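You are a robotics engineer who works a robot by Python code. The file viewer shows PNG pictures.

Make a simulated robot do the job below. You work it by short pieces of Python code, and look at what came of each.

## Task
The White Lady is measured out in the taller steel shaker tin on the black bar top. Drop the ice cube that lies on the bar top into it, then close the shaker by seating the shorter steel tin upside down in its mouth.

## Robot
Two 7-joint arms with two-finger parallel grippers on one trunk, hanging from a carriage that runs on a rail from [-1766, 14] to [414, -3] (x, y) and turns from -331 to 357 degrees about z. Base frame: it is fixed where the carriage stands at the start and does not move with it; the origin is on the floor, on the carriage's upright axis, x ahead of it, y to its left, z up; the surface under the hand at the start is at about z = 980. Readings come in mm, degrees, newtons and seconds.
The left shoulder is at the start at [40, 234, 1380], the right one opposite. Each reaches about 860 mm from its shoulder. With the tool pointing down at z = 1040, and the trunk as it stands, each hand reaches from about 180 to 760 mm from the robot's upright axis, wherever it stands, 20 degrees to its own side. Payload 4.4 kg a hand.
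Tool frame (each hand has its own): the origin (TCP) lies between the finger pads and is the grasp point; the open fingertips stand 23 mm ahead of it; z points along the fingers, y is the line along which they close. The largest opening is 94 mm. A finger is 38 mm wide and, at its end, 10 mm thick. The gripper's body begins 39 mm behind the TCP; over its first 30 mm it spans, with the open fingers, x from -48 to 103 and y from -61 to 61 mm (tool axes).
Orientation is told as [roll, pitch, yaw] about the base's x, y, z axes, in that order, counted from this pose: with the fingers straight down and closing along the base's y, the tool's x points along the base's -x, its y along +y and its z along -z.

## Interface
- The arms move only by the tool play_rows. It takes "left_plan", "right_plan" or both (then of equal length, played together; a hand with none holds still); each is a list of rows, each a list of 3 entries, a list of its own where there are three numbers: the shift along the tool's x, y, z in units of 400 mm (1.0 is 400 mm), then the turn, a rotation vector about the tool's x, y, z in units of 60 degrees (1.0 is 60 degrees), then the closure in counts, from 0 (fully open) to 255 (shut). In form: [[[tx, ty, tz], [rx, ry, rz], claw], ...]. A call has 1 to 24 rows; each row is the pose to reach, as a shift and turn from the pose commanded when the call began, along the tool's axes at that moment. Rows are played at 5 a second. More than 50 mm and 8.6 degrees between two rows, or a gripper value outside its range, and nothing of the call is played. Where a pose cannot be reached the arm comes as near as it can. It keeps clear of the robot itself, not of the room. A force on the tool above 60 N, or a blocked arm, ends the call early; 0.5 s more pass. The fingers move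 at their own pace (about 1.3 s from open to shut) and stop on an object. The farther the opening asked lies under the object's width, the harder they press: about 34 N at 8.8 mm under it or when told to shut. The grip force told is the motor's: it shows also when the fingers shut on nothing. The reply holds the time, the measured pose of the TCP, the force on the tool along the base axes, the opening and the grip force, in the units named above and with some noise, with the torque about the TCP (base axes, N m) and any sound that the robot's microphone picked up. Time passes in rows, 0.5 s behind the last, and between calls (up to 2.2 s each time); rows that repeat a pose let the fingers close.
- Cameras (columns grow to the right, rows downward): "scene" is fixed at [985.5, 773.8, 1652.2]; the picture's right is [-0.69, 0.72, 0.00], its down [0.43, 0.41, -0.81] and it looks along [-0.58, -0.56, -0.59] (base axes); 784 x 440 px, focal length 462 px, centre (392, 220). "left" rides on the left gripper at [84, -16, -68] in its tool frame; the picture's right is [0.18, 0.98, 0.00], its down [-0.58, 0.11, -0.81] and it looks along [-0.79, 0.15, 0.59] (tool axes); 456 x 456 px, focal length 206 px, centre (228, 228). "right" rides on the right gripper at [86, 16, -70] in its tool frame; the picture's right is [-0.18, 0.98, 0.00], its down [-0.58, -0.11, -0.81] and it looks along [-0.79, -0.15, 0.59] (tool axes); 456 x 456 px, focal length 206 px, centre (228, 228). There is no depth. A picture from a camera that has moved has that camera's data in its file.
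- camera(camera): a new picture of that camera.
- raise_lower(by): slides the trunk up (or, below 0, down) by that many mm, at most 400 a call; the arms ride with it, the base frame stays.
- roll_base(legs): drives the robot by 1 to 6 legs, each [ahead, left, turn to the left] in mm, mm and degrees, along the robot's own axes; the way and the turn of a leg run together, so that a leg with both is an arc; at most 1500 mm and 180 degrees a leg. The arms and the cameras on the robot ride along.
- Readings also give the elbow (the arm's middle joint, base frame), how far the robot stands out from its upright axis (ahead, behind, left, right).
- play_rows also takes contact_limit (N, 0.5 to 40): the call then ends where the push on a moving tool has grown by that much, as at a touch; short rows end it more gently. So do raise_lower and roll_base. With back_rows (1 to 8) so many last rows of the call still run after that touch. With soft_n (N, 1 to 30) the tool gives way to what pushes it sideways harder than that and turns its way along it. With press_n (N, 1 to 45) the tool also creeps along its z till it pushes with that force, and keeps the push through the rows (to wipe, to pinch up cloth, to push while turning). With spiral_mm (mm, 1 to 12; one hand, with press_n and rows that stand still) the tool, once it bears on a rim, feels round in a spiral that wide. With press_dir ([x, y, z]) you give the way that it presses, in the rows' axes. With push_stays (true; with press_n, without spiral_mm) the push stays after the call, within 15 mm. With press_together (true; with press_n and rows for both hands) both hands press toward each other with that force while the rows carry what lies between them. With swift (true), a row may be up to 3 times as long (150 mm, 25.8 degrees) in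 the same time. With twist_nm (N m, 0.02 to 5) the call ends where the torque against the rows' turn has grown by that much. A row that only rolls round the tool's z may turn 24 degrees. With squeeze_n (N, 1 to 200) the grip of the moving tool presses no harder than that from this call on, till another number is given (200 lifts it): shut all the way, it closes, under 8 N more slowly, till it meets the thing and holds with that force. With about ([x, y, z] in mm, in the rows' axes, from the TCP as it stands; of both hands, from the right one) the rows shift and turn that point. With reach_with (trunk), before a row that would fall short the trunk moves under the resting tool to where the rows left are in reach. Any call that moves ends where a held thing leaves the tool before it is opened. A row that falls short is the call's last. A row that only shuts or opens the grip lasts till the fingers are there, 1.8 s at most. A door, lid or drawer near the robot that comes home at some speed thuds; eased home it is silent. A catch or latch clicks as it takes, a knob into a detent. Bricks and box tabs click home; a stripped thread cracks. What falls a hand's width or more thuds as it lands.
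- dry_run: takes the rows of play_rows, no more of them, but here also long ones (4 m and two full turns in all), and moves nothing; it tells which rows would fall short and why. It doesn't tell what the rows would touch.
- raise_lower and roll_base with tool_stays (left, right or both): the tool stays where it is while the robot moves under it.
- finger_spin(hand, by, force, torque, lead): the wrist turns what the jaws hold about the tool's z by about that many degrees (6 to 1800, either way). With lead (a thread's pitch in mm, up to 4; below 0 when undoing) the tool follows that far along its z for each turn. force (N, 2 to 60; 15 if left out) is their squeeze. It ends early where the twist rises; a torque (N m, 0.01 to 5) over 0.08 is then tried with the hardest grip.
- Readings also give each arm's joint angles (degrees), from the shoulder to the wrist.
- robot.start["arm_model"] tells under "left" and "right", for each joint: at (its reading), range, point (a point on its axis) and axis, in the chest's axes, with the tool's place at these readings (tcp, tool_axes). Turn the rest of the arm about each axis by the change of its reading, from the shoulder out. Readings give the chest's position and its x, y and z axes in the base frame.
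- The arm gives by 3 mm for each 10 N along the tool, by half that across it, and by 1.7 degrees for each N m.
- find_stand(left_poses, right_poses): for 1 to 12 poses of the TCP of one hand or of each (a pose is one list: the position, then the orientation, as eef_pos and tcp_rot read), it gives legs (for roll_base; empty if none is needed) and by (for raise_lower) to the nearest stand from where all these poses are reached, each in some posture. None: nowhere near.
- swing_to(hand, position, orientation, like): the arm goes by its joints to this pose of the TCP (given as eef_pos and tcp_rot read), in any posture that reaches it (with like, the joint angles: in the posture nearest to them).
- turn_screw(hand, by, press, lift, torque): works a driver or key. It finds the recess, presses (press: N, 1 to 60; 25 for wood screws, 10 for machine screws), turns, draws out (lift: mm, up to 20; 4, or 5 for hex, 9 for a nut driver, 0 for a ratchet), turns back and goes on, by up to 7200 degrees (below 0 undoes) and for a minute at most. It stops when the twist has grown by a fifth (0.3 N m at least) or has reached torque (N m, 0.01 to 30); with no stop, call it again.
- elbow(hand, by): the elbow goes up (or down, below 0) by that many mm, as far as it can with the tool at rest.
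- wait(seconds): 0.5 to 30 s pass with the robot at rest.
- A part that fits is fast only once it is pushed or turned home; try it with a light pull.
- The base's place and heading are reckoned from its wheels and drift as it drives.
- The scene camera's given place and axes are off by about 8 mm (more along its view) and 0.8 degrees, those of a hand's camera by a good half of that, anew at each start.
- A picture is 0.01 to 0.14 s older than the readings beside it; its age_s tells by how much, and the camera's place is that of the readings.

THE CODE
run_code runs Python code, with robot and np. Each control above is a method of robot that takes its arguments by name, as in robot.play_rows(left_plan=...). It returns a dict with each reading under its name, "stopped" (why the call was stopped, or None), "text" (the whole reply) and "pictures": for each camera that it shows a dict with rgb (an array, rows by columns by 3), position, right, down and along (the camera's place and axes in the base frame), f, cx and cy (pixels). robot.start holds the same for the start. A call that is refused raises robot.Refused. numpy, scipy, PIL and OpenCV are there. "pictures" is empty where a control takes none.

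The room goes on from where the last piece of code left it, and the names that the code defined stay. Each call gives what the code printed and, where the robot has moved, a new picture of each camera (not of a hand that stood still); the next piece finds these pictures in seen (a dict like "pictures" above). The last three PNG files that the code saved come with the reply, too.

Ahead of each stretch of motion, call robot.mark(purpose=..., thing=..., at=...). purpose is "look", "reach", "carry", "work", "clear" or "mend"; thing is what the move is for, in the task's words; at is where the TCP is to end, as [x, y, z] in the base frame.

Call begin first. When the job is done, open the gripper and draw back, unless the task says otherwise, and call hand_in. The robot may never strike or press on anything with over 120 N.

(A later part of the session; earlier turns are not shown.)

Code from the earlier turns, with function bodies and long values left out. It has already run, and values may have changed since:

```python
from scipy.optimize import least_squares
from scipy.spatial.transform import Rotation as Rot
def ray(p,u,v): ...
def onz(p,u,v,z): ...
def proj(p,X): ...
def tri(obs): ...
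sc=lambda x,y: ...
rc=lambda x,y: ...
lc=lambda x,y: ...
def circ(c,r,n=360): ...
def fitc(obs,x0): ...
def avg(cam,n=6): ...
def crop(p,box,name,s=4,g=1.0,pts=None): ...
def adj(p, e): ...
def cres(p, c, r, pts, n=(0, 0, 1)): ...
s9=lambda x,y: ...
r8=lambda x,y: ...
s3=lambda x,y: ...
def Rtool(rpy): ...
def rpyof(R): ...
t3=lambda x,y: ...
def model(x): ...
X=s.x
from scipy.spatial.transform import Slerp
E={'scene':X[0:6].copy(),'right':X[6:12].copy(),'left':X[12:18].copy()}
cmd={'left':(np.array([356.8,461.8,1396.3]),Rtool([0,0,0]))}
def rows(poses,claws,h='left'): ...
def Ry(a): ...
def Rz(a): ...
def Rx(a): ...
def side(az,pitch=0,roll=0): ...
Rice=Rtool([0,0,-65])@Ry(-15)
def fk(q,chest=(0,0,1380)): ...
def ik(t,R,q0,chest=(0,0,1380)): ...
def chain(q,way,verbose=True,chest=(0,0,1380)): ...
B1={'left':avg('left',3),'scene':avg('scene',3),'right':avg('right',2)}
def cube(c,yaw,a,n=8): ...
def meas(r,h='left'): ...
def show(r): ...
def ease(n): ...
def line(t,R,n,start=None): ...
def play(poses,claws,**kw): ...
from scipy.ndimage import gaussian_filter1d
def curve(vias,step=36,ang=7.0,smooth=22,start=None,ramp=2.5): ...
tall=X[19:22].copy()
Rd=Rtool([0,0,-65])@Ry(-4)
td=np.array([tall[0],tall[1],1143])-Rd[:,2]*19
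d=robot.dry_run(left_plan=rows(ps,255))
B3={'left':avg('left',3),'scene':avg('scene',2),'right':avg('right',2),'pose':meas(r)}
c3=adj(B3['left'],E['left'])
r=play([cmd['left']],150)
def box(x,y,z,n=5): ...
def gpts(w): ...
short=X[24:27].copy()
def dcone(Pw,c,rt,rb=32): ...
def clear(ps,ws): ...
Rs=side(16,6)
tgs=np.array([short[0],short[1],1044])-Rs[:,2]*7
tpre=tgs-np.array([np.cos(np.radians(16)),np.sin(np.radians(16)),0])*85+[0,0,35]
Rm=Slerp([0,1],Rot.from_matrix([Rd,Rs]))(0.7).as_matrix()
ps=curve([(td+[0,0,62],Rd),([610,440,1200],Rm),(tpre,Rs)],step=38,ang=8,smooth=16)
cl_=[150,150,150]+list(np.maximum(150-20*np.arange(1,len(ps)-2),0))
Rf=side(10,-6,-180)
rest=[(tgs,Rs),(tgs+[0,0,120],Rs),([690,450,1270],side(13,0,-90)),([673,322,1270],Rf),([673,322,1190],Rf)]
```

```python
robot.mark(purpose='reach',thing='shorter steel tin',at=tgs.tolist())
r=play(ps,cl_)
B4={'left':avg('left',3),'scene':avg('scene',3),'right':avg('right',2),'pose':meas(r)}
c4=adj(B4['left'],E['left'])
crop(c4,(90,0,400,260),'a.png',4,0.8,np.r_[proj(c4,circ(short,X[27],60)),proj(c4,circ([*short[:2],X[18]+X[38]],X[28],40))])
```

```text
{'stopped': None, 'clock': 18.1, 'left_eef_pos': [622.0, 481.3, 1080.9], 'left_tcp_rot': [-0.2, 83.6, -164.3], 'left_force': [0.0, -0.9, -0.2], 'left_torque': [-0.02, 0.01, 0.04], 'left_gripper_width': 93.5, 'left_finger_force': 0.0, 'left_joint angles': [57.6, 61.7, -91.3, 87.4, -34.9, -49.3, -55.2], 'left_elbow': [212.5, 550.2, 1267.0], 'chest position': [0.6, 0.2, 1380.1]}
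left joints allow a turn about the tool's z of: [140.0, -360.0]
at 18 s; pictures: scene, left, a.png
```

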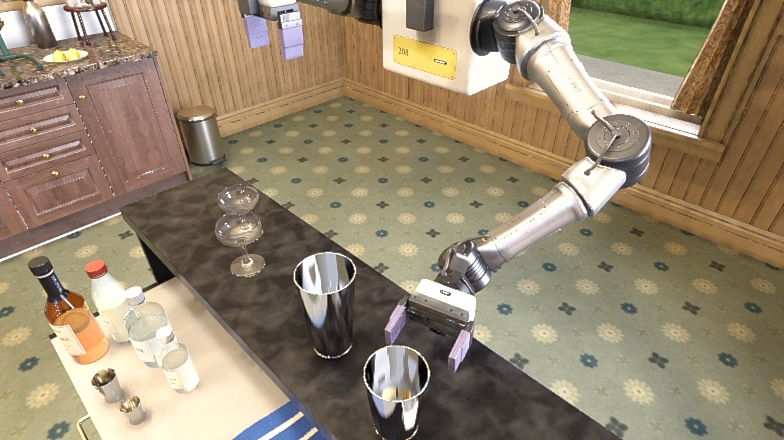

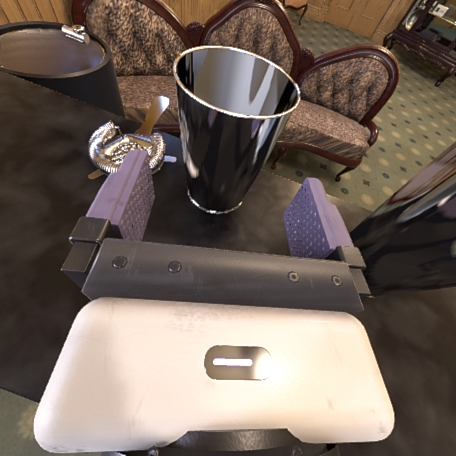

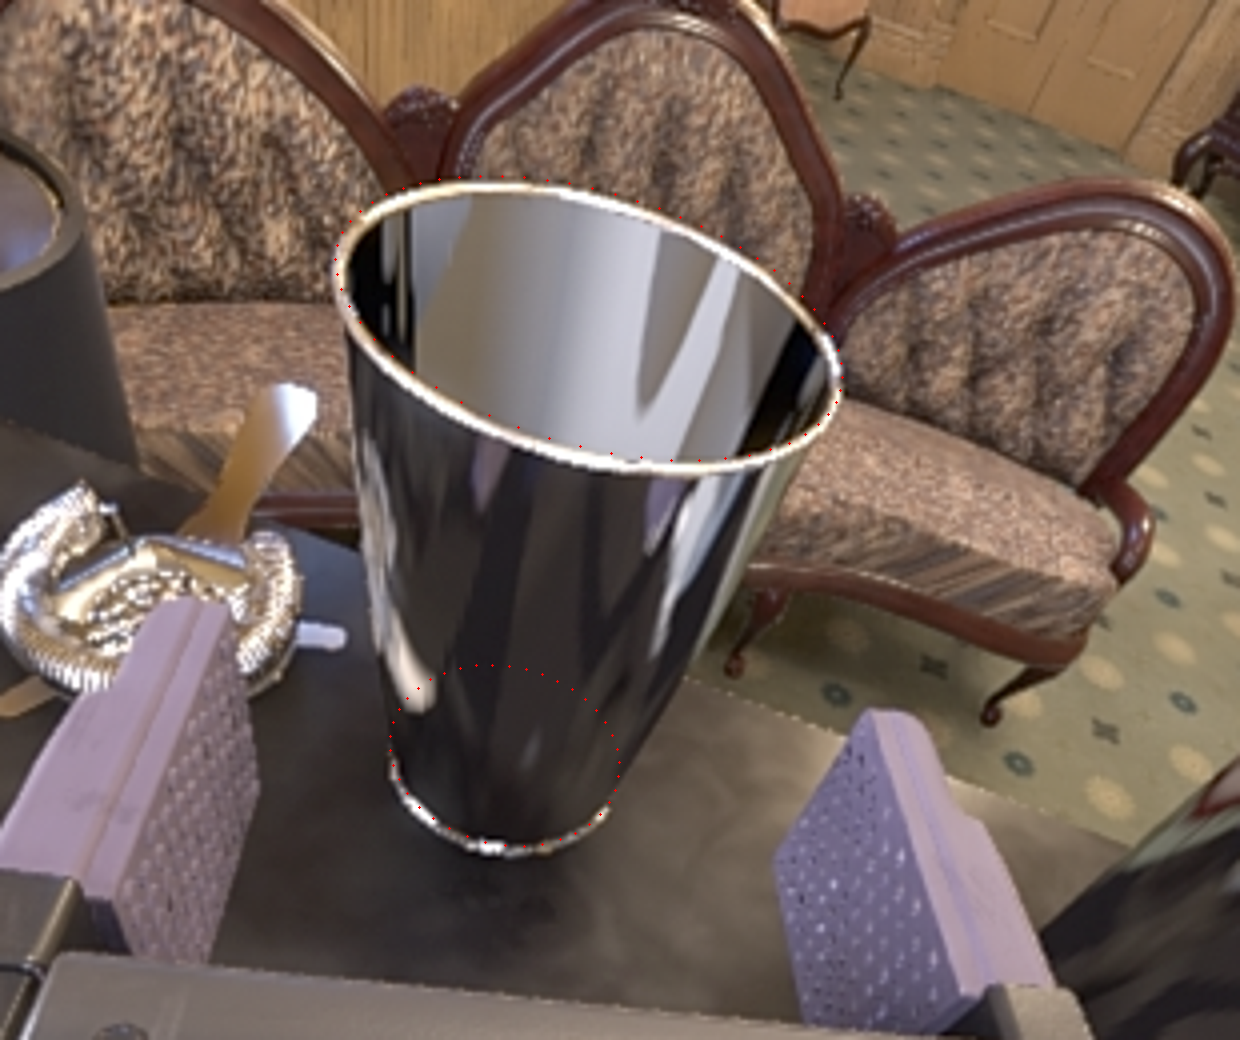

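```python
m3=lambda x,y:(130+x/5,25+y/5)
m4=lambda x,y:(90+x/4,y/4)
tall_3=[m3(*a) for a in [(85,850),(105,770),(160,695),(240,642),(340,610),(480,597),(600,611),(710,648),(805,715),(862,790),(878,870),(860,940),(820,1000),(520,1109),(420,1104),(175,1008),(125,960),(97,910)]]
tb_3=[m3(*a) for a in [(364,185),(385,150),(440,110),(510,96),(580,117),(625,160),(652,205)]]
short_4=[m4(*a) for a in [(341,270),(360,225),(420,195),(500,188),(600,201),(700,240),(780,293),(825,345),(835,395),(805,440),(740,465),(660,469),(570,457),(480,427),(400,377),(355,325)]]
sb_4=[m4(*a) for a in [(395,772),(412,803),(450,835),(490,848),(540,850),(585,832),(606,810)]]
f1_1=[(170+x/7,30+y/7) for x,y in [(178,580),(215,508),(305,474),(400,505),(455,590),(440,675),(365,724),(250,708),(195,655)]]
def pe(p,e,x): return adj(adj(p,e),x)
def model2(x):
    r0=model(x[:46]);e=x[12:18];z0=x[18];T=x[19:24];Sh=x[24:29];hb=x[38]
    a,b,c=pe(B3['left'],e,x[46:52]),pe(B4['left'],e,x[52:58]),adj(B1['left'],e)
    r=np.r_[cres(a,T[:3],T[3],tall_3),cres(a,[T[0],T[1],z0+hb],T[4],tb_3),cres(b,Sh[:3],Sh[3],short_4),cres(b,[Sh[0],Sh[1],z0+hb],Sh[4],sb_4),cres(c,[*x[29:31],z0+2],x[35],f1_1)]/.4
    return np.r_[r0,r,x[46:58]/([.5,.5,.5,.1,.1,.1]*2)]
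s=least_squares(model2,np.r_[X[:46],np.zeros(12)],loss='soft_l1');X2=s.x
sd=np.sqrt(np.diag(np.linalg.inv(s.jac.T@s.jac)))
print(X2[:18].reshape(3,6));print('z0',X2[18],'tall',X2[19:24],'short',X2[24:29],X2[38:]);print(sd[18:29]);print(np.round(s.fun,1))
crop(B4['scene'],(280,230,500,440),'a.png',5,0.8,np.r_[proj(adj(B4['scene'],X2[:6]),np.array([[a,b,23] for a in(-18,18) for b in(-47,47)])@B4['pose'][1].T+B4['pose'][0]),proj(adj(B4['scene'],X2[:6]),np.r_[circ(X2[19:22],X2[22],40),circ(X2[24:27],X2[27],40)])])
```

```text
[[ -5.95   6.93  11.37   0.29  -0.46  -0.2 ]
 [ -4.42   3.35   1.27   0.16  -0.     0.16]
 [  1.7    4.04 -13.78   0.08  -0.32  -0.29]]
z0 980.4988745348892 tall [ 680.48  323.31 1157.56   46.64   34.12] short [ 710.25  505.39 1112.97   43.63   33.39] [  14.04   18.09   48.22   23.06  482.2  -397.5   776.59 -398.67    0.89   -0.     -0.5     0.11    0.03   -0.01    0.19    0.07   -0.07   -0.06   -0.01
    0.02]
[1.2  0.87 0.61 0.87 0.21 0.35 1.14 0.57 0.99 0.23 0.37]
[ 0.3  0.2  0.8  0.7  0.1  1.7 -0.1  0.4  1.3  0.9 -0.1 -1.5 -1.1 -0.1  0.3  0.5 -0.3 -0.3 -1.   0.1  0.2  1.1 -0.9  0.4  0.  -0.   0.   0.4 -0.4 -0.7  0.4
  1.2  0.1  0.6  0.3 -0.4 -0.7  0.2  1.1 -1.7  0.1 -0.1 -0.5  0.9 -0.8  0.3  0.1  0.1  0.4  0.4 -0.2 -0.4 -0.5  0.2  0.2  1.1 -0.2  0.5  0.6  0.1  0.  -0.7
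  0.   0.   0.7 -0.6  0.7  0.4 -0.9 -1.  -0.7 -0.4  0.2 -0.4  0.8  0.1  0.6  0.3  1.   0.5  0.2  0.4  0.4 -0.4 -0.1 -0.7 -0.1  0.7 -0.4 -0.5  0.  -0.   0.4
  1.6  0.9  0.6 -0.  -0.4 -1.  -0.2 -0.3 -0.4 -0.8 -0.9 -0.8 -0.4 -0.2  0.4  0.  -0.3 -0.4 -0.2 -1.  -0.2 -1.  -0.4 -0.3 -0.7  0.2 -0.8 -0.1 -0.4 -1.4  0.7
  1.1  0.2  0.4  1.2  1.2  0.2 -0.2  0.5  0.4 -0.2 -0.3  0.  -0.4  0.9  0.7  1.8 -0.3 -0.7  0.9  0.4  0.   0.4 -0.3  0.6 -0.1 -0.4 -0.4 -1.  -0.2  0.3  1.3
 -0.7 -2.  -0.7 -0.5 -0.   0.1 -0.5 -0.6  0.5  0.2 -0.5  0.   0.7  2.1  0.3 -1.2  0.1  0.2  0.  -0.3  0.2  0.1 -1.2  1.4  1.4  0.6 -0.9 -0.4 -1.5  1.1  0.3
  0.5 -0.   0.5  0.6  1.3 -3.4  0.3 -1.1 -1.   0.1  1.5 -0.5  1.7  0.1 -0.9 -2.1 -0.   1.1  0.6  0.3  0.4  0.3 -1.5 -1.  -0.8 -0.1  2.   1.   0.5 -0.3  0.4
 -0.2 -1.   0.5  0.   0.2  0.5 -0.7 -0.3 -2.3  0.4  1.   0.7  1.3 -0.5 -1.3 -0.3 -0.1 -0.2 -0.5 -0.6  0.8  1.9  1.  -0.7 -0.4 -0.6  0.2 -0.3  0.4  0.4  0.3
 -0.9  0.1  1.9  1.7 -0.3 -0.   0.4  0.8 -0.   1.8 -0.  -1.   1.1  0.3 -0.1  0.4  0.1 -0.1 -0.6 -0.1  0.2]
at 18 s; pictures: a.png
```

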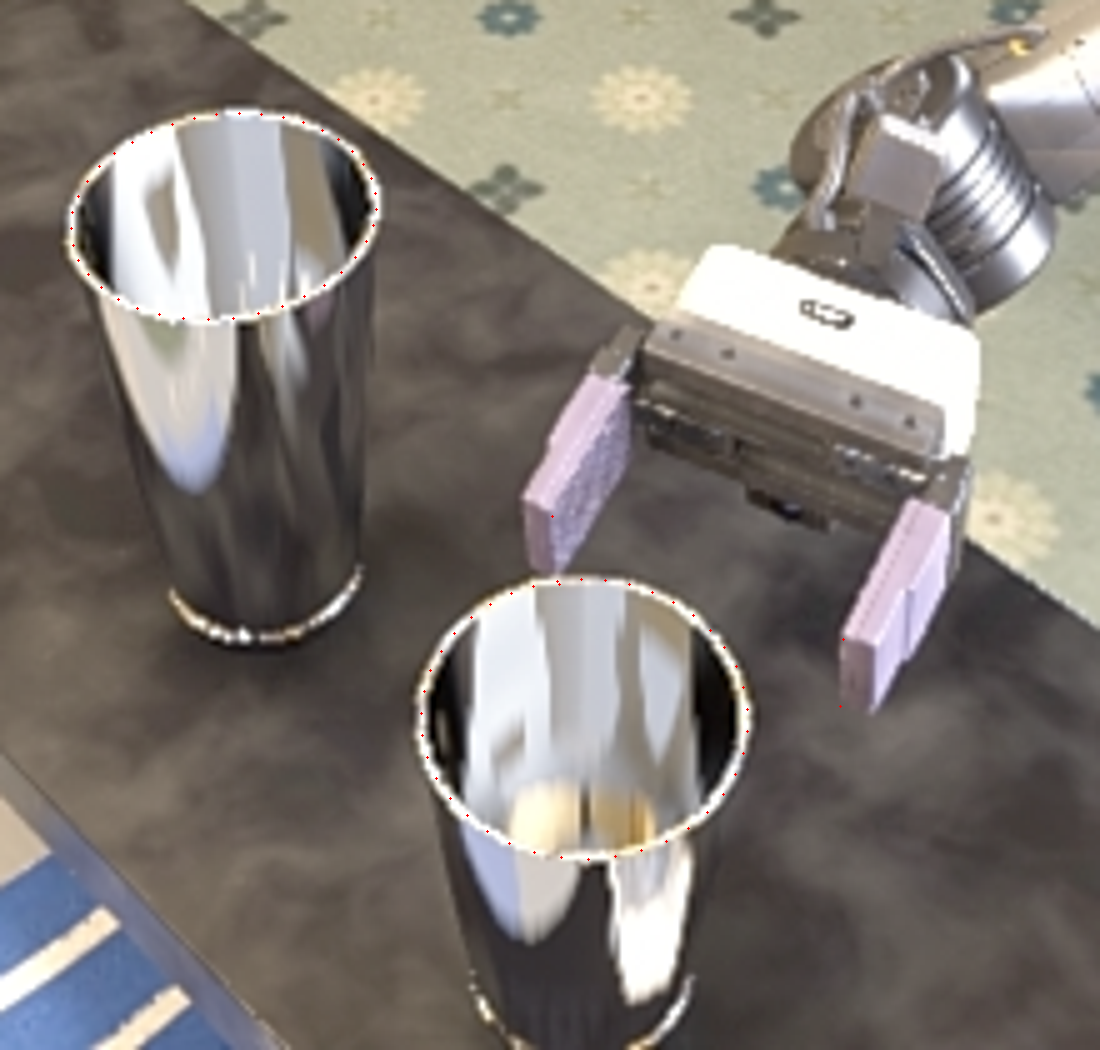

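```python
E={'scene':X2[0:6].copy(),'right':X2[6:12].copy(),'left':X2[12:18].copy()}
tall=X2[19:22].copy();short=X2[24:27].copy();RT,RS=X2[22],X2[27]
tgs=np.array([short[0],short[1],1042])-Rs[:,2]*9
fw=np.array([np.cos(np.radians(16)),np.sin(np.radians(16)),0])
ps=curve([(tgs-fw*45+[0,0,2],Rs),(tgs,Rs)],step=18,smooth=8,ramp=2)
clear(ps,[94]*len(ps))
robot.mark(purpose='reach',thing='shorter steel tin',at=tgs.tolist())
r=play(ps,0)
if not r['stopped'] and np.linalg.norm(r['left_force'])<4:
    r=play([cmd['left']],255,squeeze_n=200)
```

```text
[ 625.58  481.4  1076.82] tall 64 short 36 bar 50
[ 633.88  483.71 1068.76] tall 65 short 30 bar 42
[ 645.1   486.83 1057.87] tall 66 short 23 bar 31
[ 656.84  490.11 1048.16] tall 66 short 16 bar 21
[ 671.95  494.41 1044.39] tall 66 short 10 bar 18
[ 687.21  498.79 1043.61] tall 66 short 8 bar 17
[ 698.13  501.92 1043.1 ] tall 66 short 8 bar 16
[ 701.65  502.93 1042.94] tall 66 short 4 bar 16
{'stopped': None, 'clock': 20.3, 'left_eef_pos': [701.8, 501.7, 1041.9], 'left_tcp_rot': [-2.0, 84.0, -165.9], 'left_force': [-0.3, -0.2, -0.3], 'left_torque': [0.02, -0.02, 0.03], 'left_gripper_width': 93.5, 'left_finger_force': 0.0, 'left_joint angles': [57.2, 47.8, -89.0, 59.1, -44.4, -37.2, -43.8], 'left_elbow': [269.4, 492.8, 1233.2], 'chest position': [0.6, 0.3, 1380.1]}
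left joints allow a turn about the tool's z of: [150.0, -360.0]
{'stopped': None, 'clock': 21.7, 'left_eef_pos': [701.6, 501.6, 1041.7], 'left_tcp_rot': [-1.7, 84.0, -165.8], 'left_force': [-0.7, -0.4, 0.1], 'left_torque': [-0.01, -0.02, -0.02], 'left_gripper_width': 78.6, 'left_finger_force': 34.0, 'left_joint angles': [57.1, 47.8, -88.9, 59.1, -44.5, -37.2, -43.7], 'left_elbow': [271.7, 491.2, 1229.5], 'chest position': [0.6, 0.2, 1380.1]}
left joints allow a turn about the tool's z of: [150.0, -360.0]
at 22 s; pictures: scene, left
```

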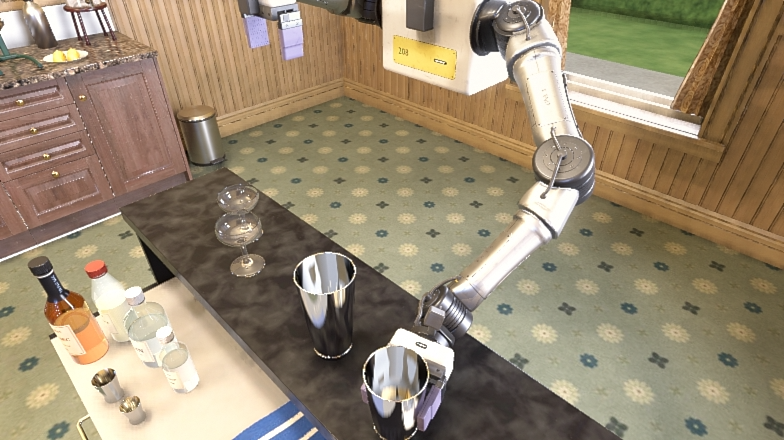

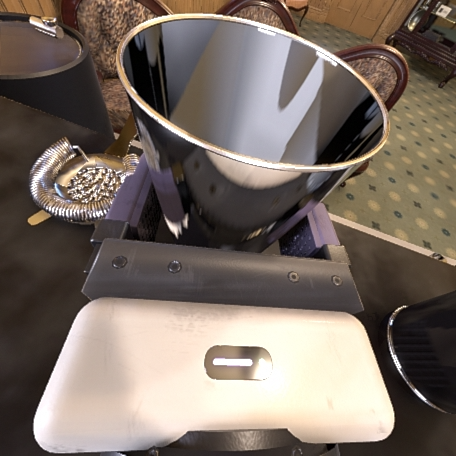

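```python
B5={'left':avg('left',3),'scene':avg('scene',3),'pose':meas(r)}
c5=adj(B5['left'],E['left'])
crop(c5,(100,0,410,200),'a.png',4,0.9,proj(c5,circ(short,RS,80)))
t5,R5=B5['pose'];rim_t=R5.T@(short-t5);ax_t=R5.T@[0,0,1.];print(rim_t,ax_t)
tin_t=(np.concatenate([circ([*short[:2],z],32+(44.6-32)*(z-980.5)/132.5,24) for z in np.linspace(980.5,1113,8)])-t5)@R5
Rf=side(8,-6,-180);print(Rf@ax_t)
th=tall+[0,0,15]-Rf@rim_t;print(th)
ps=curve([(tgs+[-4,-2,95],Rs),([684,465,1235],side(13,2,-60)),([672,400,1275],side(10,-3,-130)),(th+[0,0,22],Rf),(th,Rf)],step=40,ang=8.3,smooth=14,ramp=2)
print(len(ps));clear(ps,[79]*len(ps));print([round(dcone(tin_t@R.T+t,tall,47.5)) for t,R in ps])
```

```text
[71.85 -1.5   1.86] [ 0.99 -0.   -0.1 ]
[ 0. -0. -1.]
[ 671.    323.49 1243.82]
27
[ 701.24  502.72 1052.66] tall 65 short 0 bar 26
[ 700.01  502.11 1081.9 ] tall 62 short 0 bar 55
[ 698.36  501.21 1120.38] tall 58 short 0 bar 94
[ 696.24  497.2  1147.94] tall 55 short 8 bar 120
[ 694.4   492.36 1161.07] tall 47 short 14 bar 131
[ 692.55  487.52 1174.17] tall 47 short 21 bar 144
[ 690.71  482.67 1187.26] tall 57 short 29 bar 154
[ 688.92  477.95 1200.02] tall 59 short 37 bar 162
[ 687.08  473.1  1213.11] tall 63 short 47 bar 171
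[ 685.24  468.24 1226.18] tall 69 short 58 bar 181
[ 683.6   462.63 1236.07] tall 68 short 66 bar 189
[ 682.2   455.24 1241.  ] tall 66 short 71 bar 194
[ 680.82  447.75 1245.61] tall 66 short 78 bar 199
[ 679.43  440.27 1250.22] tall 56 short 84 bar 206
[ 678.09  432.97 1254.71] tall 50 short 88 bar 210
[ 676.7   425.48 1259.32] tall 51 short 94 bar 211
[ 675.32  417.99 1263.93] tall 56 short 102 bar 213
[ 673.97  410.7  1268.42] tall 57 short 97 bar 205
[ 672.62  403.11 1272.91] tall 54 short 95 bar 199
[ 671.92  392.92 1274.11] tall 53 short 96 bar 191
[ 671.75  380.65 1272.68] tall 54 short 103 bar 182
[ 671.59  368.65 1271.24] tall 37 short 109 bar 176
[ 671.43  356.33 1269.76] tall 19 short 118 bar 172
[ 671.27  344.02 1268.29] tall 7 short 133 bar 169
[ 671.11  331.75 1266.67] tall 6 short 152 bar 169
[ 671.01  323.85 1253.18] tall 7 short 149 bar 157
[ 671.    323.49 1243.82] tall 8 short 141 bar 148
[97, 94, 95, 95, 86, 73, 61, 52, 51, 54, 55, 52, 53, 59, 70, 76, 79, 77, 69, 54, 35, 29, 29, 31, 34, 24, 15]
at 22 s; pictures: a.png
```

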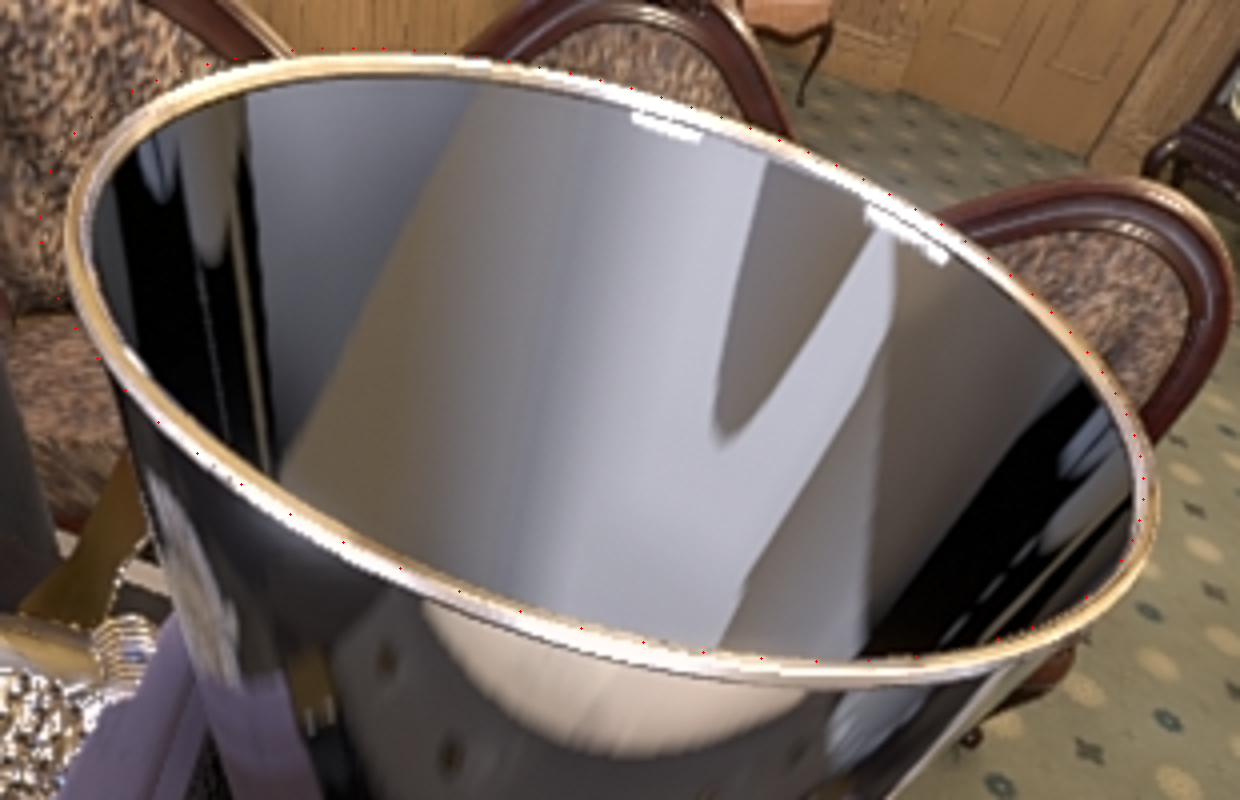

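```python
m5=lambda x,y:(100+x/4,y/4)
short_5=[m5(*a) for a in [(78,245),(100,165),(170,108),(280,73),(420,64),(580,86),(750,135),(900,210),(1030,305),(1115,405),(1146,500),(1120,585),(1040,640),(920,671),(780,673),(620,648),(450,598),(300,520),(180,428),(105,335)]]
f=lambda x:np.r_[cres(c5,t5+R5@x[:3],x[3],short_5,(x[4],x[5],1))/.4,(x[3]-43.6)/.2,x[4:6]/.01]
s=least_squares(f,np.r_[rim_t,RS,0,0]);print(s.x,np.round(s.fun,1))
cs1=adj(B1['scene'],E['scene']);tt,RR=B1['pose']
for a in [(620,667),(660,727),(722,712),(738,660),(700,597),(690,650)]:
    o,d=ray(cs1,250+a[0]/6,40+a[1]/6);o=RR.T@(o-tt);d=RR.T@d
    print(a,[o+d*(yy-o[1])/d[1] for yy in(-4,-28)])
```

```text
[70.67  0.34  2.68 43.6  -0.01 -0.  ] [-0.4  0.2 -0.7 -0.3  0.9  0.5  1.5 -0.6 -1.5 -0.8  0.4  1.9 -0.6 -0.8 -1.1 -1.   1.8  0.4 -0.   0.2 -0.  -0.6 -0.3]
(620, 667) [array([ 87.19,  -4.  , -84.77]), array([ 79.98, -28.  , -68.64])]
(660, 727) [array([101.49,  -4.  , -72.25]), array([ 94.86, -28.  , -55.6 ])]
(722, 712) [array([116.71,  -4.  , -84.23]), array([110.7 , -28.  , -68.08])]
(738, 660) [array([ 117.34,   -4.  , -100.85]), array([111.36, -28.  , -85.37])]
(700, 597) [array([ 103.62,   -4.  , -113.84]), array([ 97.07, -28.  , -98.89])]
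(690, 650) [array([104.4,  -4. , -98. ]), array([ 97.88, -28.  , -82.41])]
at 22 s; pictures: none, as the robot has not moved
```

```python
rim_t=s.x[:3].copy()
th=tall+[0,0,15]-Rf@rim_t
robot.mark(purpose='carry',thing='shorter steel tin',at=(th-[0,0,35]).tolist())
p1=line(tgs+[-4,-2,85],Rs,5)
ps=curve([([676,465,1230],side(13,2,-60)),([652,385,1272],side(10,-3,-135)),(th+[-8,0,16],Rf),(th,Rf)],step=46,ang=8.5,smooth=10,ramp=1.3,start=p1[-1])
print(len(ps));clear(ps[-8:],[79]*8);print([round(dcone(tin_t@R.T+t,tall,47.5)) for t,R in ps])
assert len(ps)<=24
r=play(p1,255)
d=robot.dry_run(left_plan=rows(ps,255));print(d['text'])
if not r['stopped'] and r['left_gripper_width']>74 and 'every row' in d['text']:
    r=play(ps,255)
```

```text
23
[ 653.99  391.63 1268.52] tall 53 short 108 bar 192
[ 652.58  381.79 1271.25] tall 53 short 113 bar 186
[ 654.47  370.18 1268.86] tall 53 short 118 bar 177
[ 656.41  358.53 1266.39] tall 37 short 122 bar 170
[ 658.4   346.63 1263.87] tall 23 short 133 bar 165
[ 660.34  334.99 1261.41] tall 17 short 148 bar 163
[ 663.16  323.34 1257.18] tall 15 short 154 bar 161
[ 670.58  321.57 1242.57] tall 9 short 141 bar 147
[96, 91, 77, 64, 52, 48, 51, 52, 47, 46, 53, 63, 69, 71, 67, 58, 43, 27, 24, 24, 26, 27, 14]
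{'stopped': None, 'clock': 23.2, 'left_eef_pos': [696.6, 500.4, 1127.6], 'left_tcp_rot': [-1.7, 83.9, -165.8], 'left_force': [-0.2, 0.0, -1.6], 'left_torque': [-0.02, 0.02, 0.01], 'left_gripper_width': 78.6, 'left_finger_force': 33.3, 'left_joint angles': [65.5, 56.0, -90.9, 74.0, -29.9, -38.8, -58.5], 'left_elbow': [253.6, 525.7, 1280.9], 'chest position': [-0.0, 0.3, 1379.8]}
left joints allow a turn about the tool's z of: [140.0, -360.0]
every row is in reach
{'stopped': None, 'clock': 28.4, 'left_eef_pos': [671.1, 321.8, 1242.2], 'left_tcp_rot': [-179.9, -83.9, -172.0], 'left_force': [-1.4, 0.4, -1.1], 'left_torque': [-0.01, -0.01, 0.02], 'left_gripper_width': 78.6, 'left_finger_force': 33.7, 'left_joint angles': [35.7, 39.6, -35.0, 99.9, -28.6, -43.1, 72.2], 'left_elbow': [235.8, 460.4, 1150.8], 'chest position': [-0.0, 0.4, 1380.1]}
left joints allow a turn about the tool's z of: [310.0, -210.0]
at 28 s; pictures: scene, left
```

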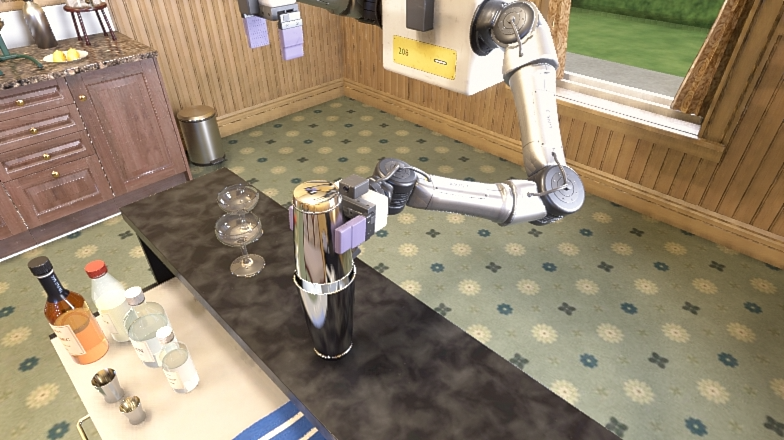

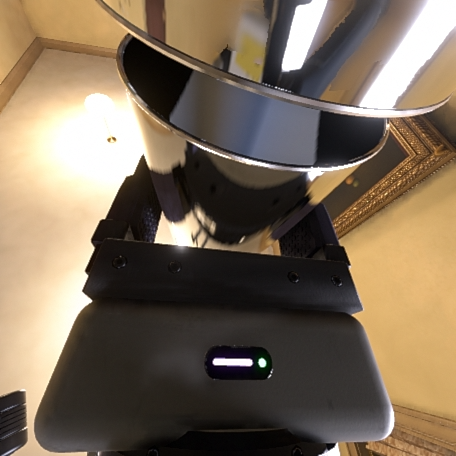

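```python
B6={'left':avg('left',3),'scene':avg('scene',3),'right':avg('right',3),'pose':meas(r)}
t6,R6=B6['pose'];rimw=t6+R6@rim_t;print(rimw,tall,R6@ax_t)
pts=np.r_[circ(rimw,RS,60),circ(tall,RT,60)]
c6={k:adj(B6[k],E[k]) for k in E}
crop(c6['left'],(80,0,456,200),'a.png',4,0.8,proj(c6['left'],np.r_[circ(rimw,RS,120),circ(tall,RT,120)]))
crop(c6['scene'],(275,170,385,310),'b.png',8,0.9,proj(c6['scene'],np.r_[pts,circ(rimw+[0,0,131],32,40)]))
crop(c6['right'],(340,50,456,220),'c.png',7,0.8,proj(c6['right'],pts))
```

```text
[ 681.13  323.56 1172.21] [ 680.48  323.31 1157.56] [ 0. -0. -1.]
at 28 s; pictures: a.png, b.png, c.png
```

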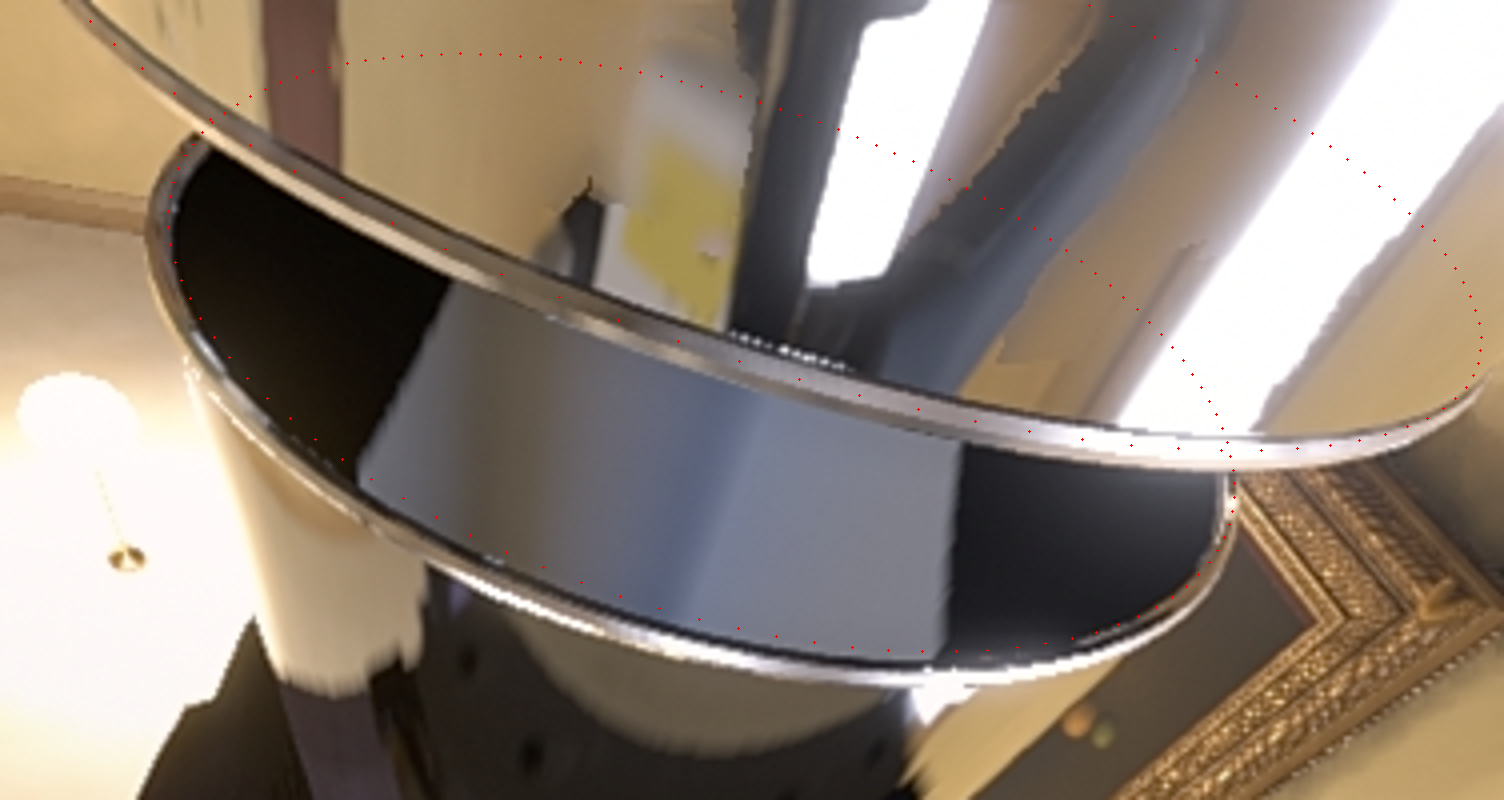

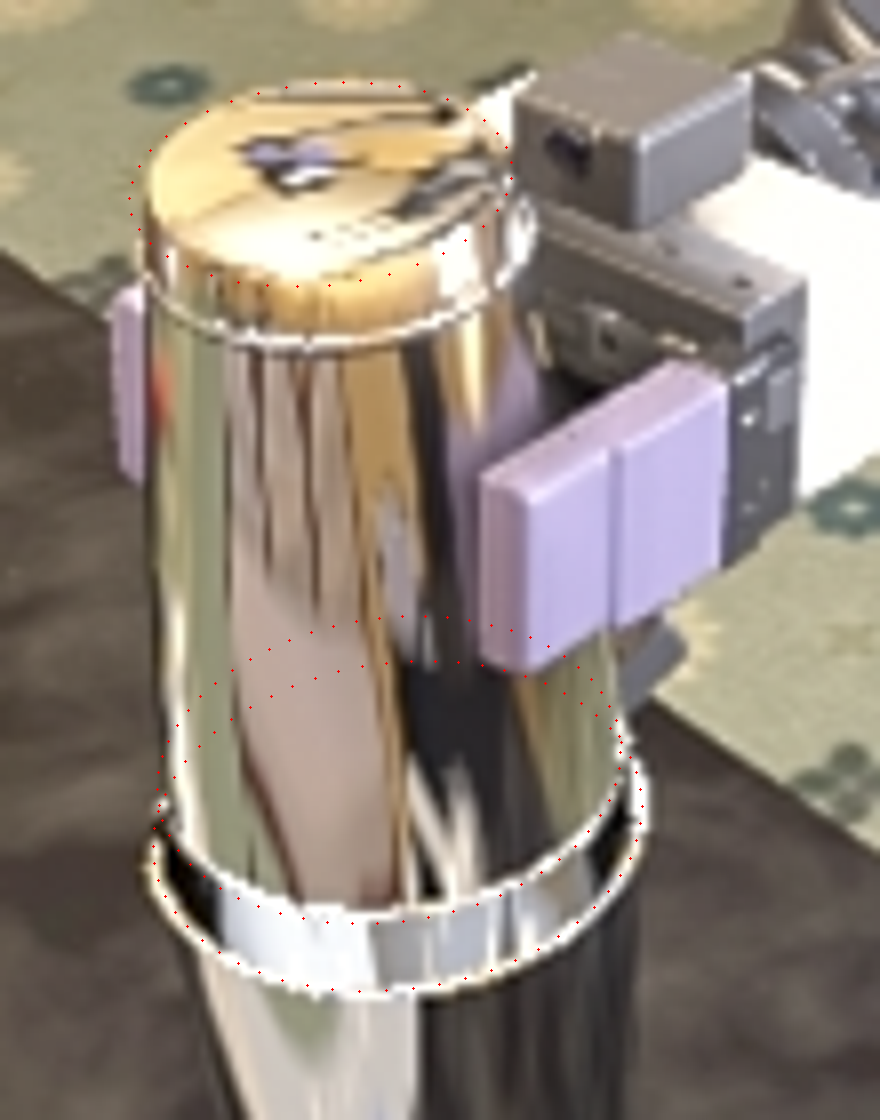

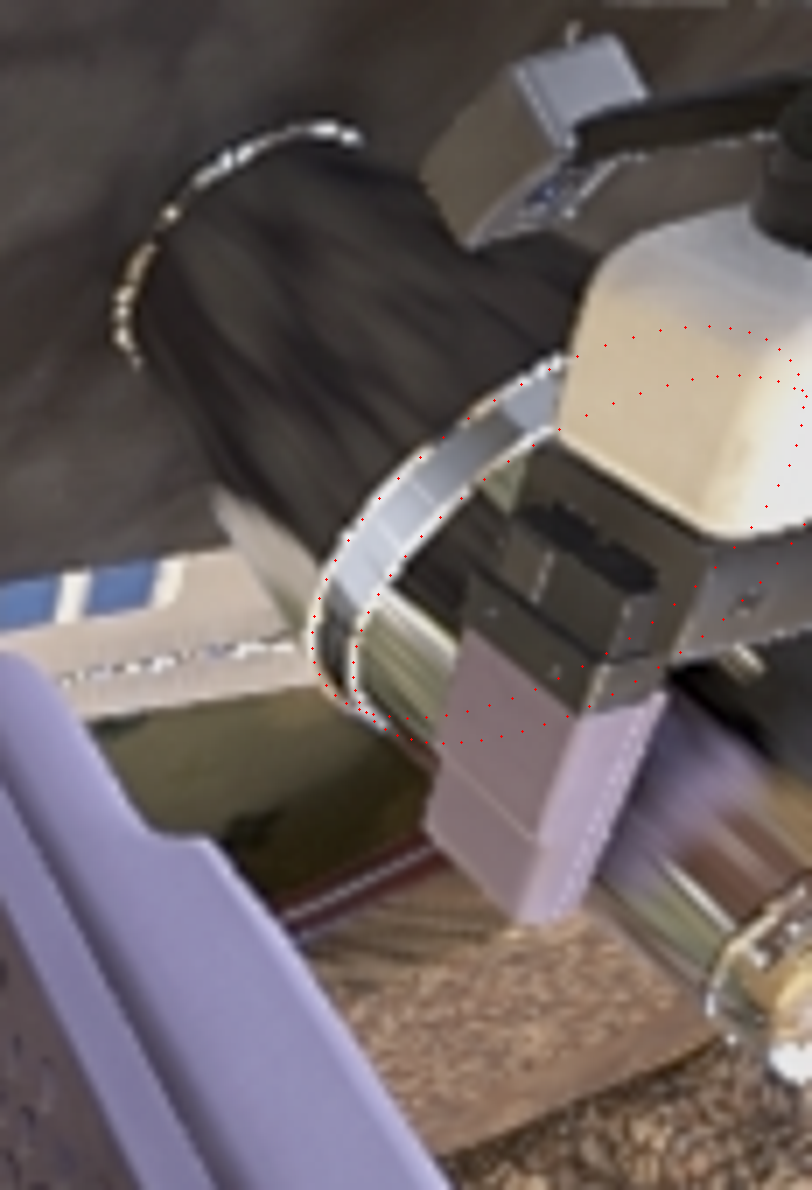

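```python
m6=lambda x,y:(80+x/4,y/4)
tall_6=[m6(*a) for a in [(85,10),(150,68),(240,140),(350,203),(480,268),(620,325),(780,373),(950,416),(1100,441),(1230,452),(1340,451),(1420,431),(1468,400)]]
s8=lambda x,y:(275+x/8,170+y/8)
sh_s6=[s8(*a) for a in [(178,825),(205,872),(260,905),(350,920),(440,908),(520,878),(585,828),(620,765)]]
ta_s6=[s8(*a) for a in [(153,860),(175,920),(240,968),(320,992),(400,993),(490,970),(570,927),(625,865),(641,805)]]
def f(x):
    n=(x[6],x[7],1);dd=x[8:11]
    return np.r_[cres(c6['left'],x[:3],RS,short_5,n)/.5,cres(c6['left'],x[3:6],RT,tall_6,n)/.5,cres(c6['scene'],x[:3]+dd,RS,sh_s6)/.3,cres(c6['scene'],x[3:6]+dd,RT,ta_s6)/.3,x[6:8]/.01,dd/2]
s=least_squares(f,np.r_[rimw,tall,0,0,0,0,0]);print(s.x,s.x[6:8]*57.3,s.x[3:6]-s.x[:3],np.round(s.fun,1))
off=s.x[3:6]-s.x[:3]
```

```text
[ 679.91  322.83 1172.93  680.09  323.61 1157.29    0.      0.      0.18   -0.69   -0.97] [0.22 0.12] [  0.18   0.78 -15.64] [-0.4  0.1 -0.5 -0.1  0.9  0.6  1.3 -0.5 -1.4 -1.  -0.2  1.1 -0.7 -0.7 -0.8 -0.7  1.5  0.3 -0.1  0.  -0.2 -1.6  1.2  0.5  1.3  1.4 -1.1 -1.2 -1.5 -1.   1.3
  1.1  0.3 -4.2  0.1  1.5  1.1 -0.2 -0.3 -0.2  0.9  0.4  1.4  0.4  0.6  0.2 -1.2 -1.2 -0.9 -0.1  0.4  0.2  0.1 -0.3 -0.5]
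at 28 s; pictures: none, as the robot has not moved
```

```python
t0=cmd['left'][0]+[off[0],off[1],0]
ps=[(t0-[0,0,z],Rf) for z in [5,10,14,18,22,26,29,32,35,38,41,44,47,49]]
r=play(ps,255,contact_limit=5)
t7,R7=meas(r);print('rim',t7+R7@rim_t)
```

```text
{'stopped': "stopped in row 13 (left hand): the force on the tool changed by as much as was asked; the commanded pose now lies on the row's line, as far along as the tool got", 'clock': 31.4, 'left_eef_pos': [672.0, 321.9, 1203.2], 'left_tcp_rot': [179.0, -83.8, -171.1], 'left_force': [-0.6, 0.8, 0.0], 'left_torque': [0.02, -0.07, -0.02], 'left_gripper_width': 78.6, 'left_finger_force': 34.1, 'left_joint angles': [31.8, 37.0, -33.1, 96.5, -35.4, -39.2, 75.7], 'left_elbow': [225.2, 445.4, 1131.0], 'chest position': [0.2, 0.4, 1380.1]}
left joints allow a turn about the tool's z of: [310.0, -220.0]
stopped in row 13 (left hand): the force on the tool changed by as much as was asked; the commanded pose now lies on the row's line, as far along as the tool got
rim [ 682.13  323.78 1133.23]
at 31 s; pictures: scene, left
```

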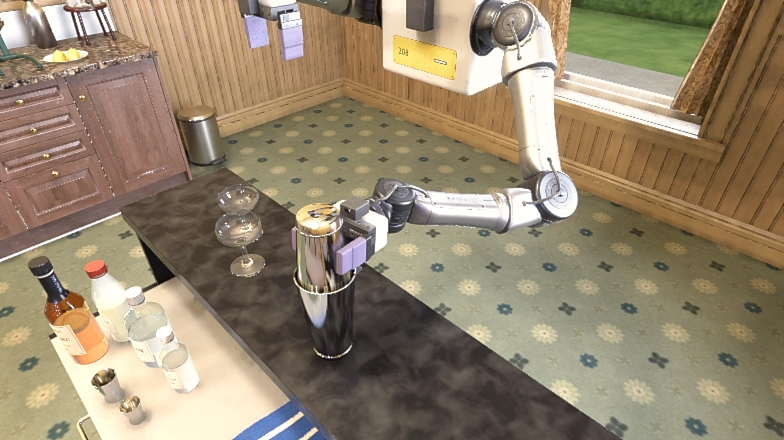

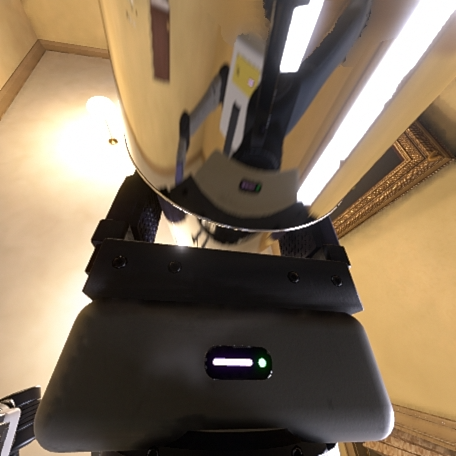

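```python
cmd['left']=(cmd['left'][0],Rf)
robot.mark(purpose='work',thing='shorter steel tin',at=(cmd['left'][0]-[0,0,2]).tolist())
r=play([cmd['left']]*8,255,press_n=32,press_dir=(Rf.T@[0,0,-1.]).tolist())
t8,R8=meas(r);print('rim',t8+R8@rim_t)
```

```text
{'stopped': None, 'clock': 33.4, 'left_eef_pos': [671.8, 322.8, 1196.4], 'left_tcp_rot': [-178.4, -82.7, -173.9], 'left_force': [-3.5, -1.5, 25.9], 'left_torque': [-0.03, -0.14, -0.02], 'left_gripper_width': 80.2, 'left_finger_force': 34.5, 'left_joint angles': [30.1, 35.7, -31.6, 95.5, -39.2, -37.2, 77.9], 'left_elbow': [219.6, 440.2, 1120.6], 'chest position': [2.2, 1.8, 1379.0]}
left joints allow a turn about the tool's z of: [310.0, -220.0]
heard: snap
rim [ 683.32  324.45 1126.64]
at 33 s; pictures: scene, left
```

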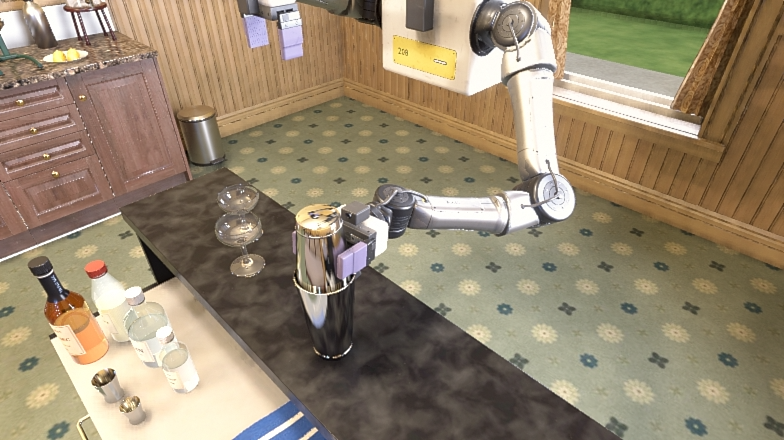

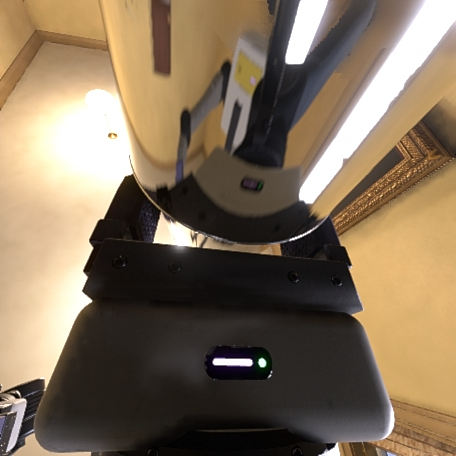

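```python
print(r['text'])
q=robot.camera(camera='scene');print(q['text'])
B8={'scene':avg('scene',2)}
c8=adj(B8['scene'],E['scene'])
crop(c8,(275,190,385,370),'a.png',6,0.9,proj(c8,np.r_[circ(tall,RT,50),circ([*tall[:2],994.5],34.1,40),circ([*tall[:2],1133+118.5],33.4,40)]))
```

```text
clock: 33.4
left_eef_pos: [671.8, 322.8, 1196.4]
left_tcp_rot: [-178.4, -82.7, -173.9]
left_force: [-3.5, -1.5, 25.9]
left_mean force: [-2.89, -1.94, 21.76]
left_torque: [-0.03, -0.14, -0.02]
left_gripper_width: 80.2
left_finger_force: 34.5
left_joint angles: [30.1, 35.7, -31.6, 95.5, -39.2, -37.2, 77.9]
left_elbow: [219.6, 440.2, 1120.6]
right_eef_pos: [532.0, 34.3, 1425.3]
right_tcp_rot: [0.2, -0.1, -0.1]
right_force: [-0.2, -1.0, 0.2]
right_mean force: [0.14, 0.16, 0.15]
right_torque: [0.02, 0.01, -0.03]
right_gripper_width: 94.2
right_finger_force: 0.0
right_joint angles: [104.7, 6.7, -77.2, 74.3, -79.3, 107.6, -109.0]
right_elbow: [401.5, -245.6, 1484.4]
left joints allow a turn about the tool's z of: [310.0, -220.0]
trunk travel left (down, up): [-517.0, 253.0]
robot x, y, heading: [-3.2, -0.8, 0.1]
stands out: [704.0, 94.0, 524.0, 321.0]
chest position: [2.2, 1.8, 1379.0]
chest axes: [[1.0, 0.0, 0.0014], [0.0, 1.0, 0.0006], [-0.0014, -0.0006, 1.0]]
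heard: snap
taken
at 33 s; pictures: a.png
```

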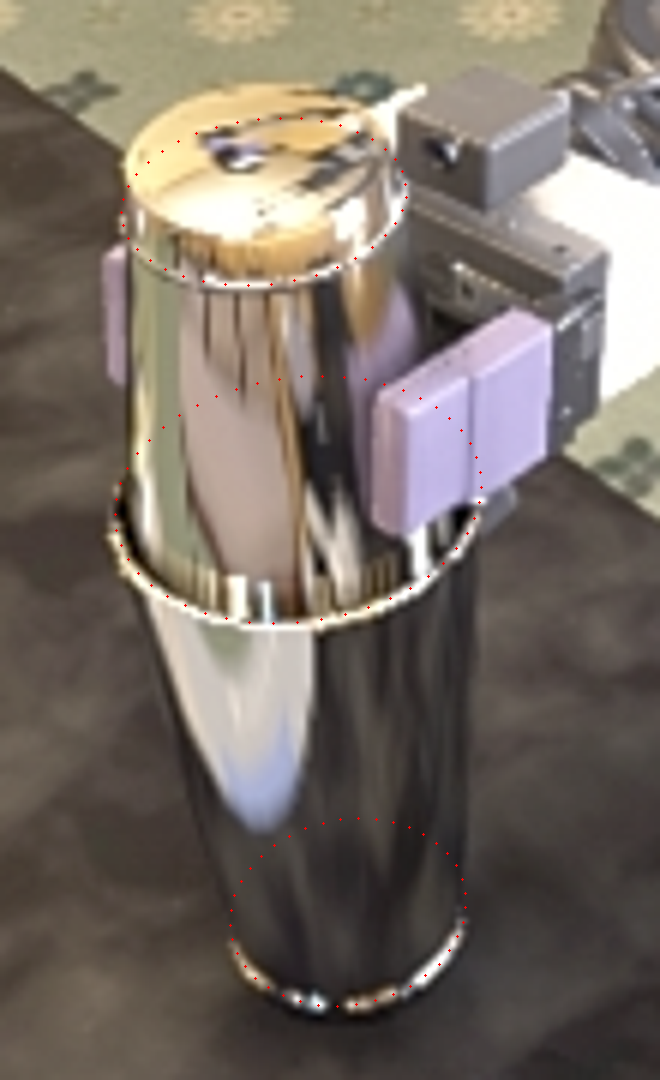

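```python
cmd['left']=(t8,Rf)
robot.mark(purpose='work',thing='shorter steel tin',at=(t8+[0,0,10]).tolist())
r=play([(t8+[0,0,z],Rf) for z in [3,6,9,11,11,11,11]],255)
print(r.get('left_mean force'))
c9=adj(avg('scene',2),E['scene']);c9r=adj(avg('right',2),E['right'])
ref=np.r_[circ(tall,RT,50),circ([*tall[:2],994.5],34.1,40),circ([*tall[:2],1133+118.5],33.4,40)]
crop(c9,(275,190,385,370),'a.png',6,0.9,proj(c9,ref))
```

```text
{'stopped': None, 'clock': 34.9, 'left_eef_pos': [671.7, 322.9, 1196.2], 'left_tcp_rot': [-178.5, -83.5, -173.7], 'left_force': [0.5, -1.9, 4.7], 'left_torque': [-0.12, -0.15, -0.04], 'left_gripper_width': 80.1, 'left_finger_force': 34.2, 'left_joint angles': [30.6, 36.0, -32.0, 95.7, -37.4, -37.8, 76.7], 'left_elbow': [218.2, 440.3, 1121.0], 'chest position': [0.2, -1.9, 1380.7]}
left joints allow a turn about the tool's z of: [310.0, -220.0]
[0.3, -1.75, 4.53]
at 35 s; pictures: scene, a.png
```

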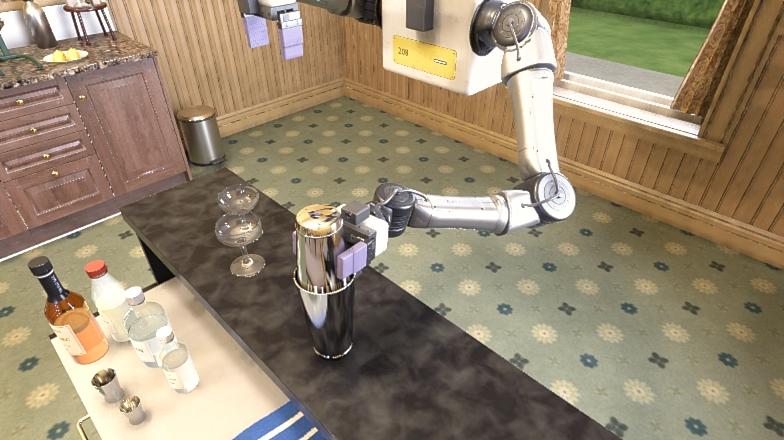

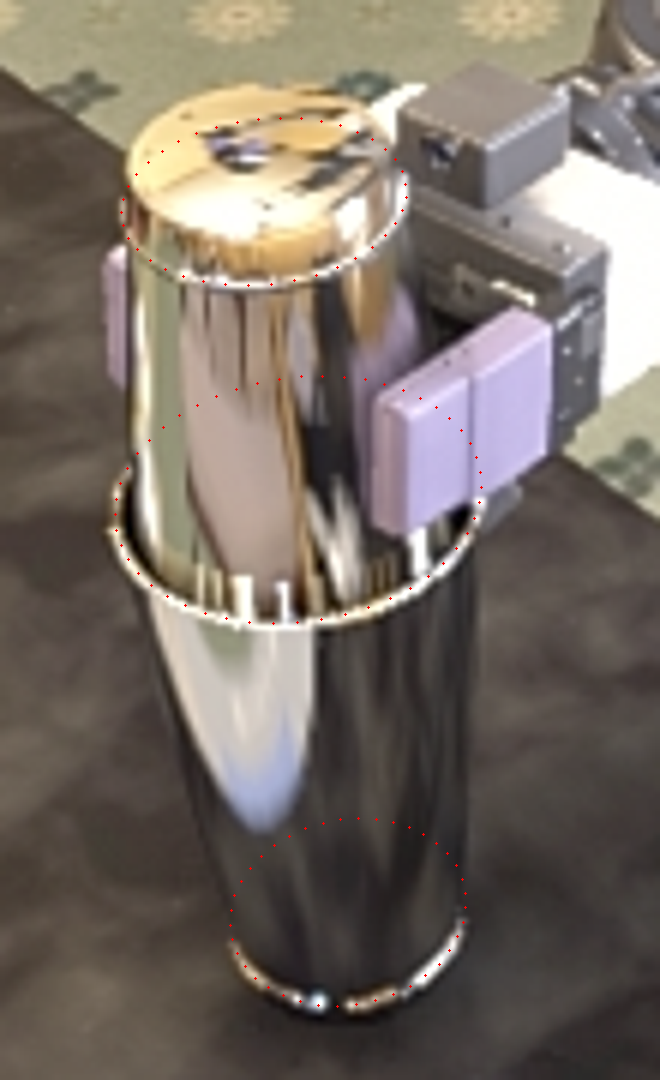

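```python
t9=meas(r)[0]-[0,0,2];cmd['left']=(t9,Rf)
r=play([(t9+[0,0,z],Rf) for z in [3,6,9,11,11,11,11]],255)
print(r.get('left_mean force'))
c9=adj(avg('scene',2),E['scene'])
crop(c9,(275,190,385,370),'a.png',6,0.9,proj(c9,ref))
```

```text
{'stopped': None, 'clock': 36.4, 'left_eef_pos': [670.7, 322.0, 1204.2], 'left_tcp_rot': [179.8, -84.1, -171.8], 'left_force': [-0.4, -0.2, -4.2], 'left_torque': [0.0, 0.05, 0.0], 'left_gripper_width': 80.1, 'left_finger_force': 33.6, 'left_joint angles': [31.4, 36.7, -32.5, 96.8, -34.8, -39.1, 74.8], 'left_elbow': [222.6, 443.9, 1128.0], 'chest position': [-0.0, 0.2, 1380.5]}
left joints allow a turn about the tool's z of: [310.0, -220.0]
[0.11, -0.07, -4.63]
at 36 s; pictures: scene, left, a.png
```

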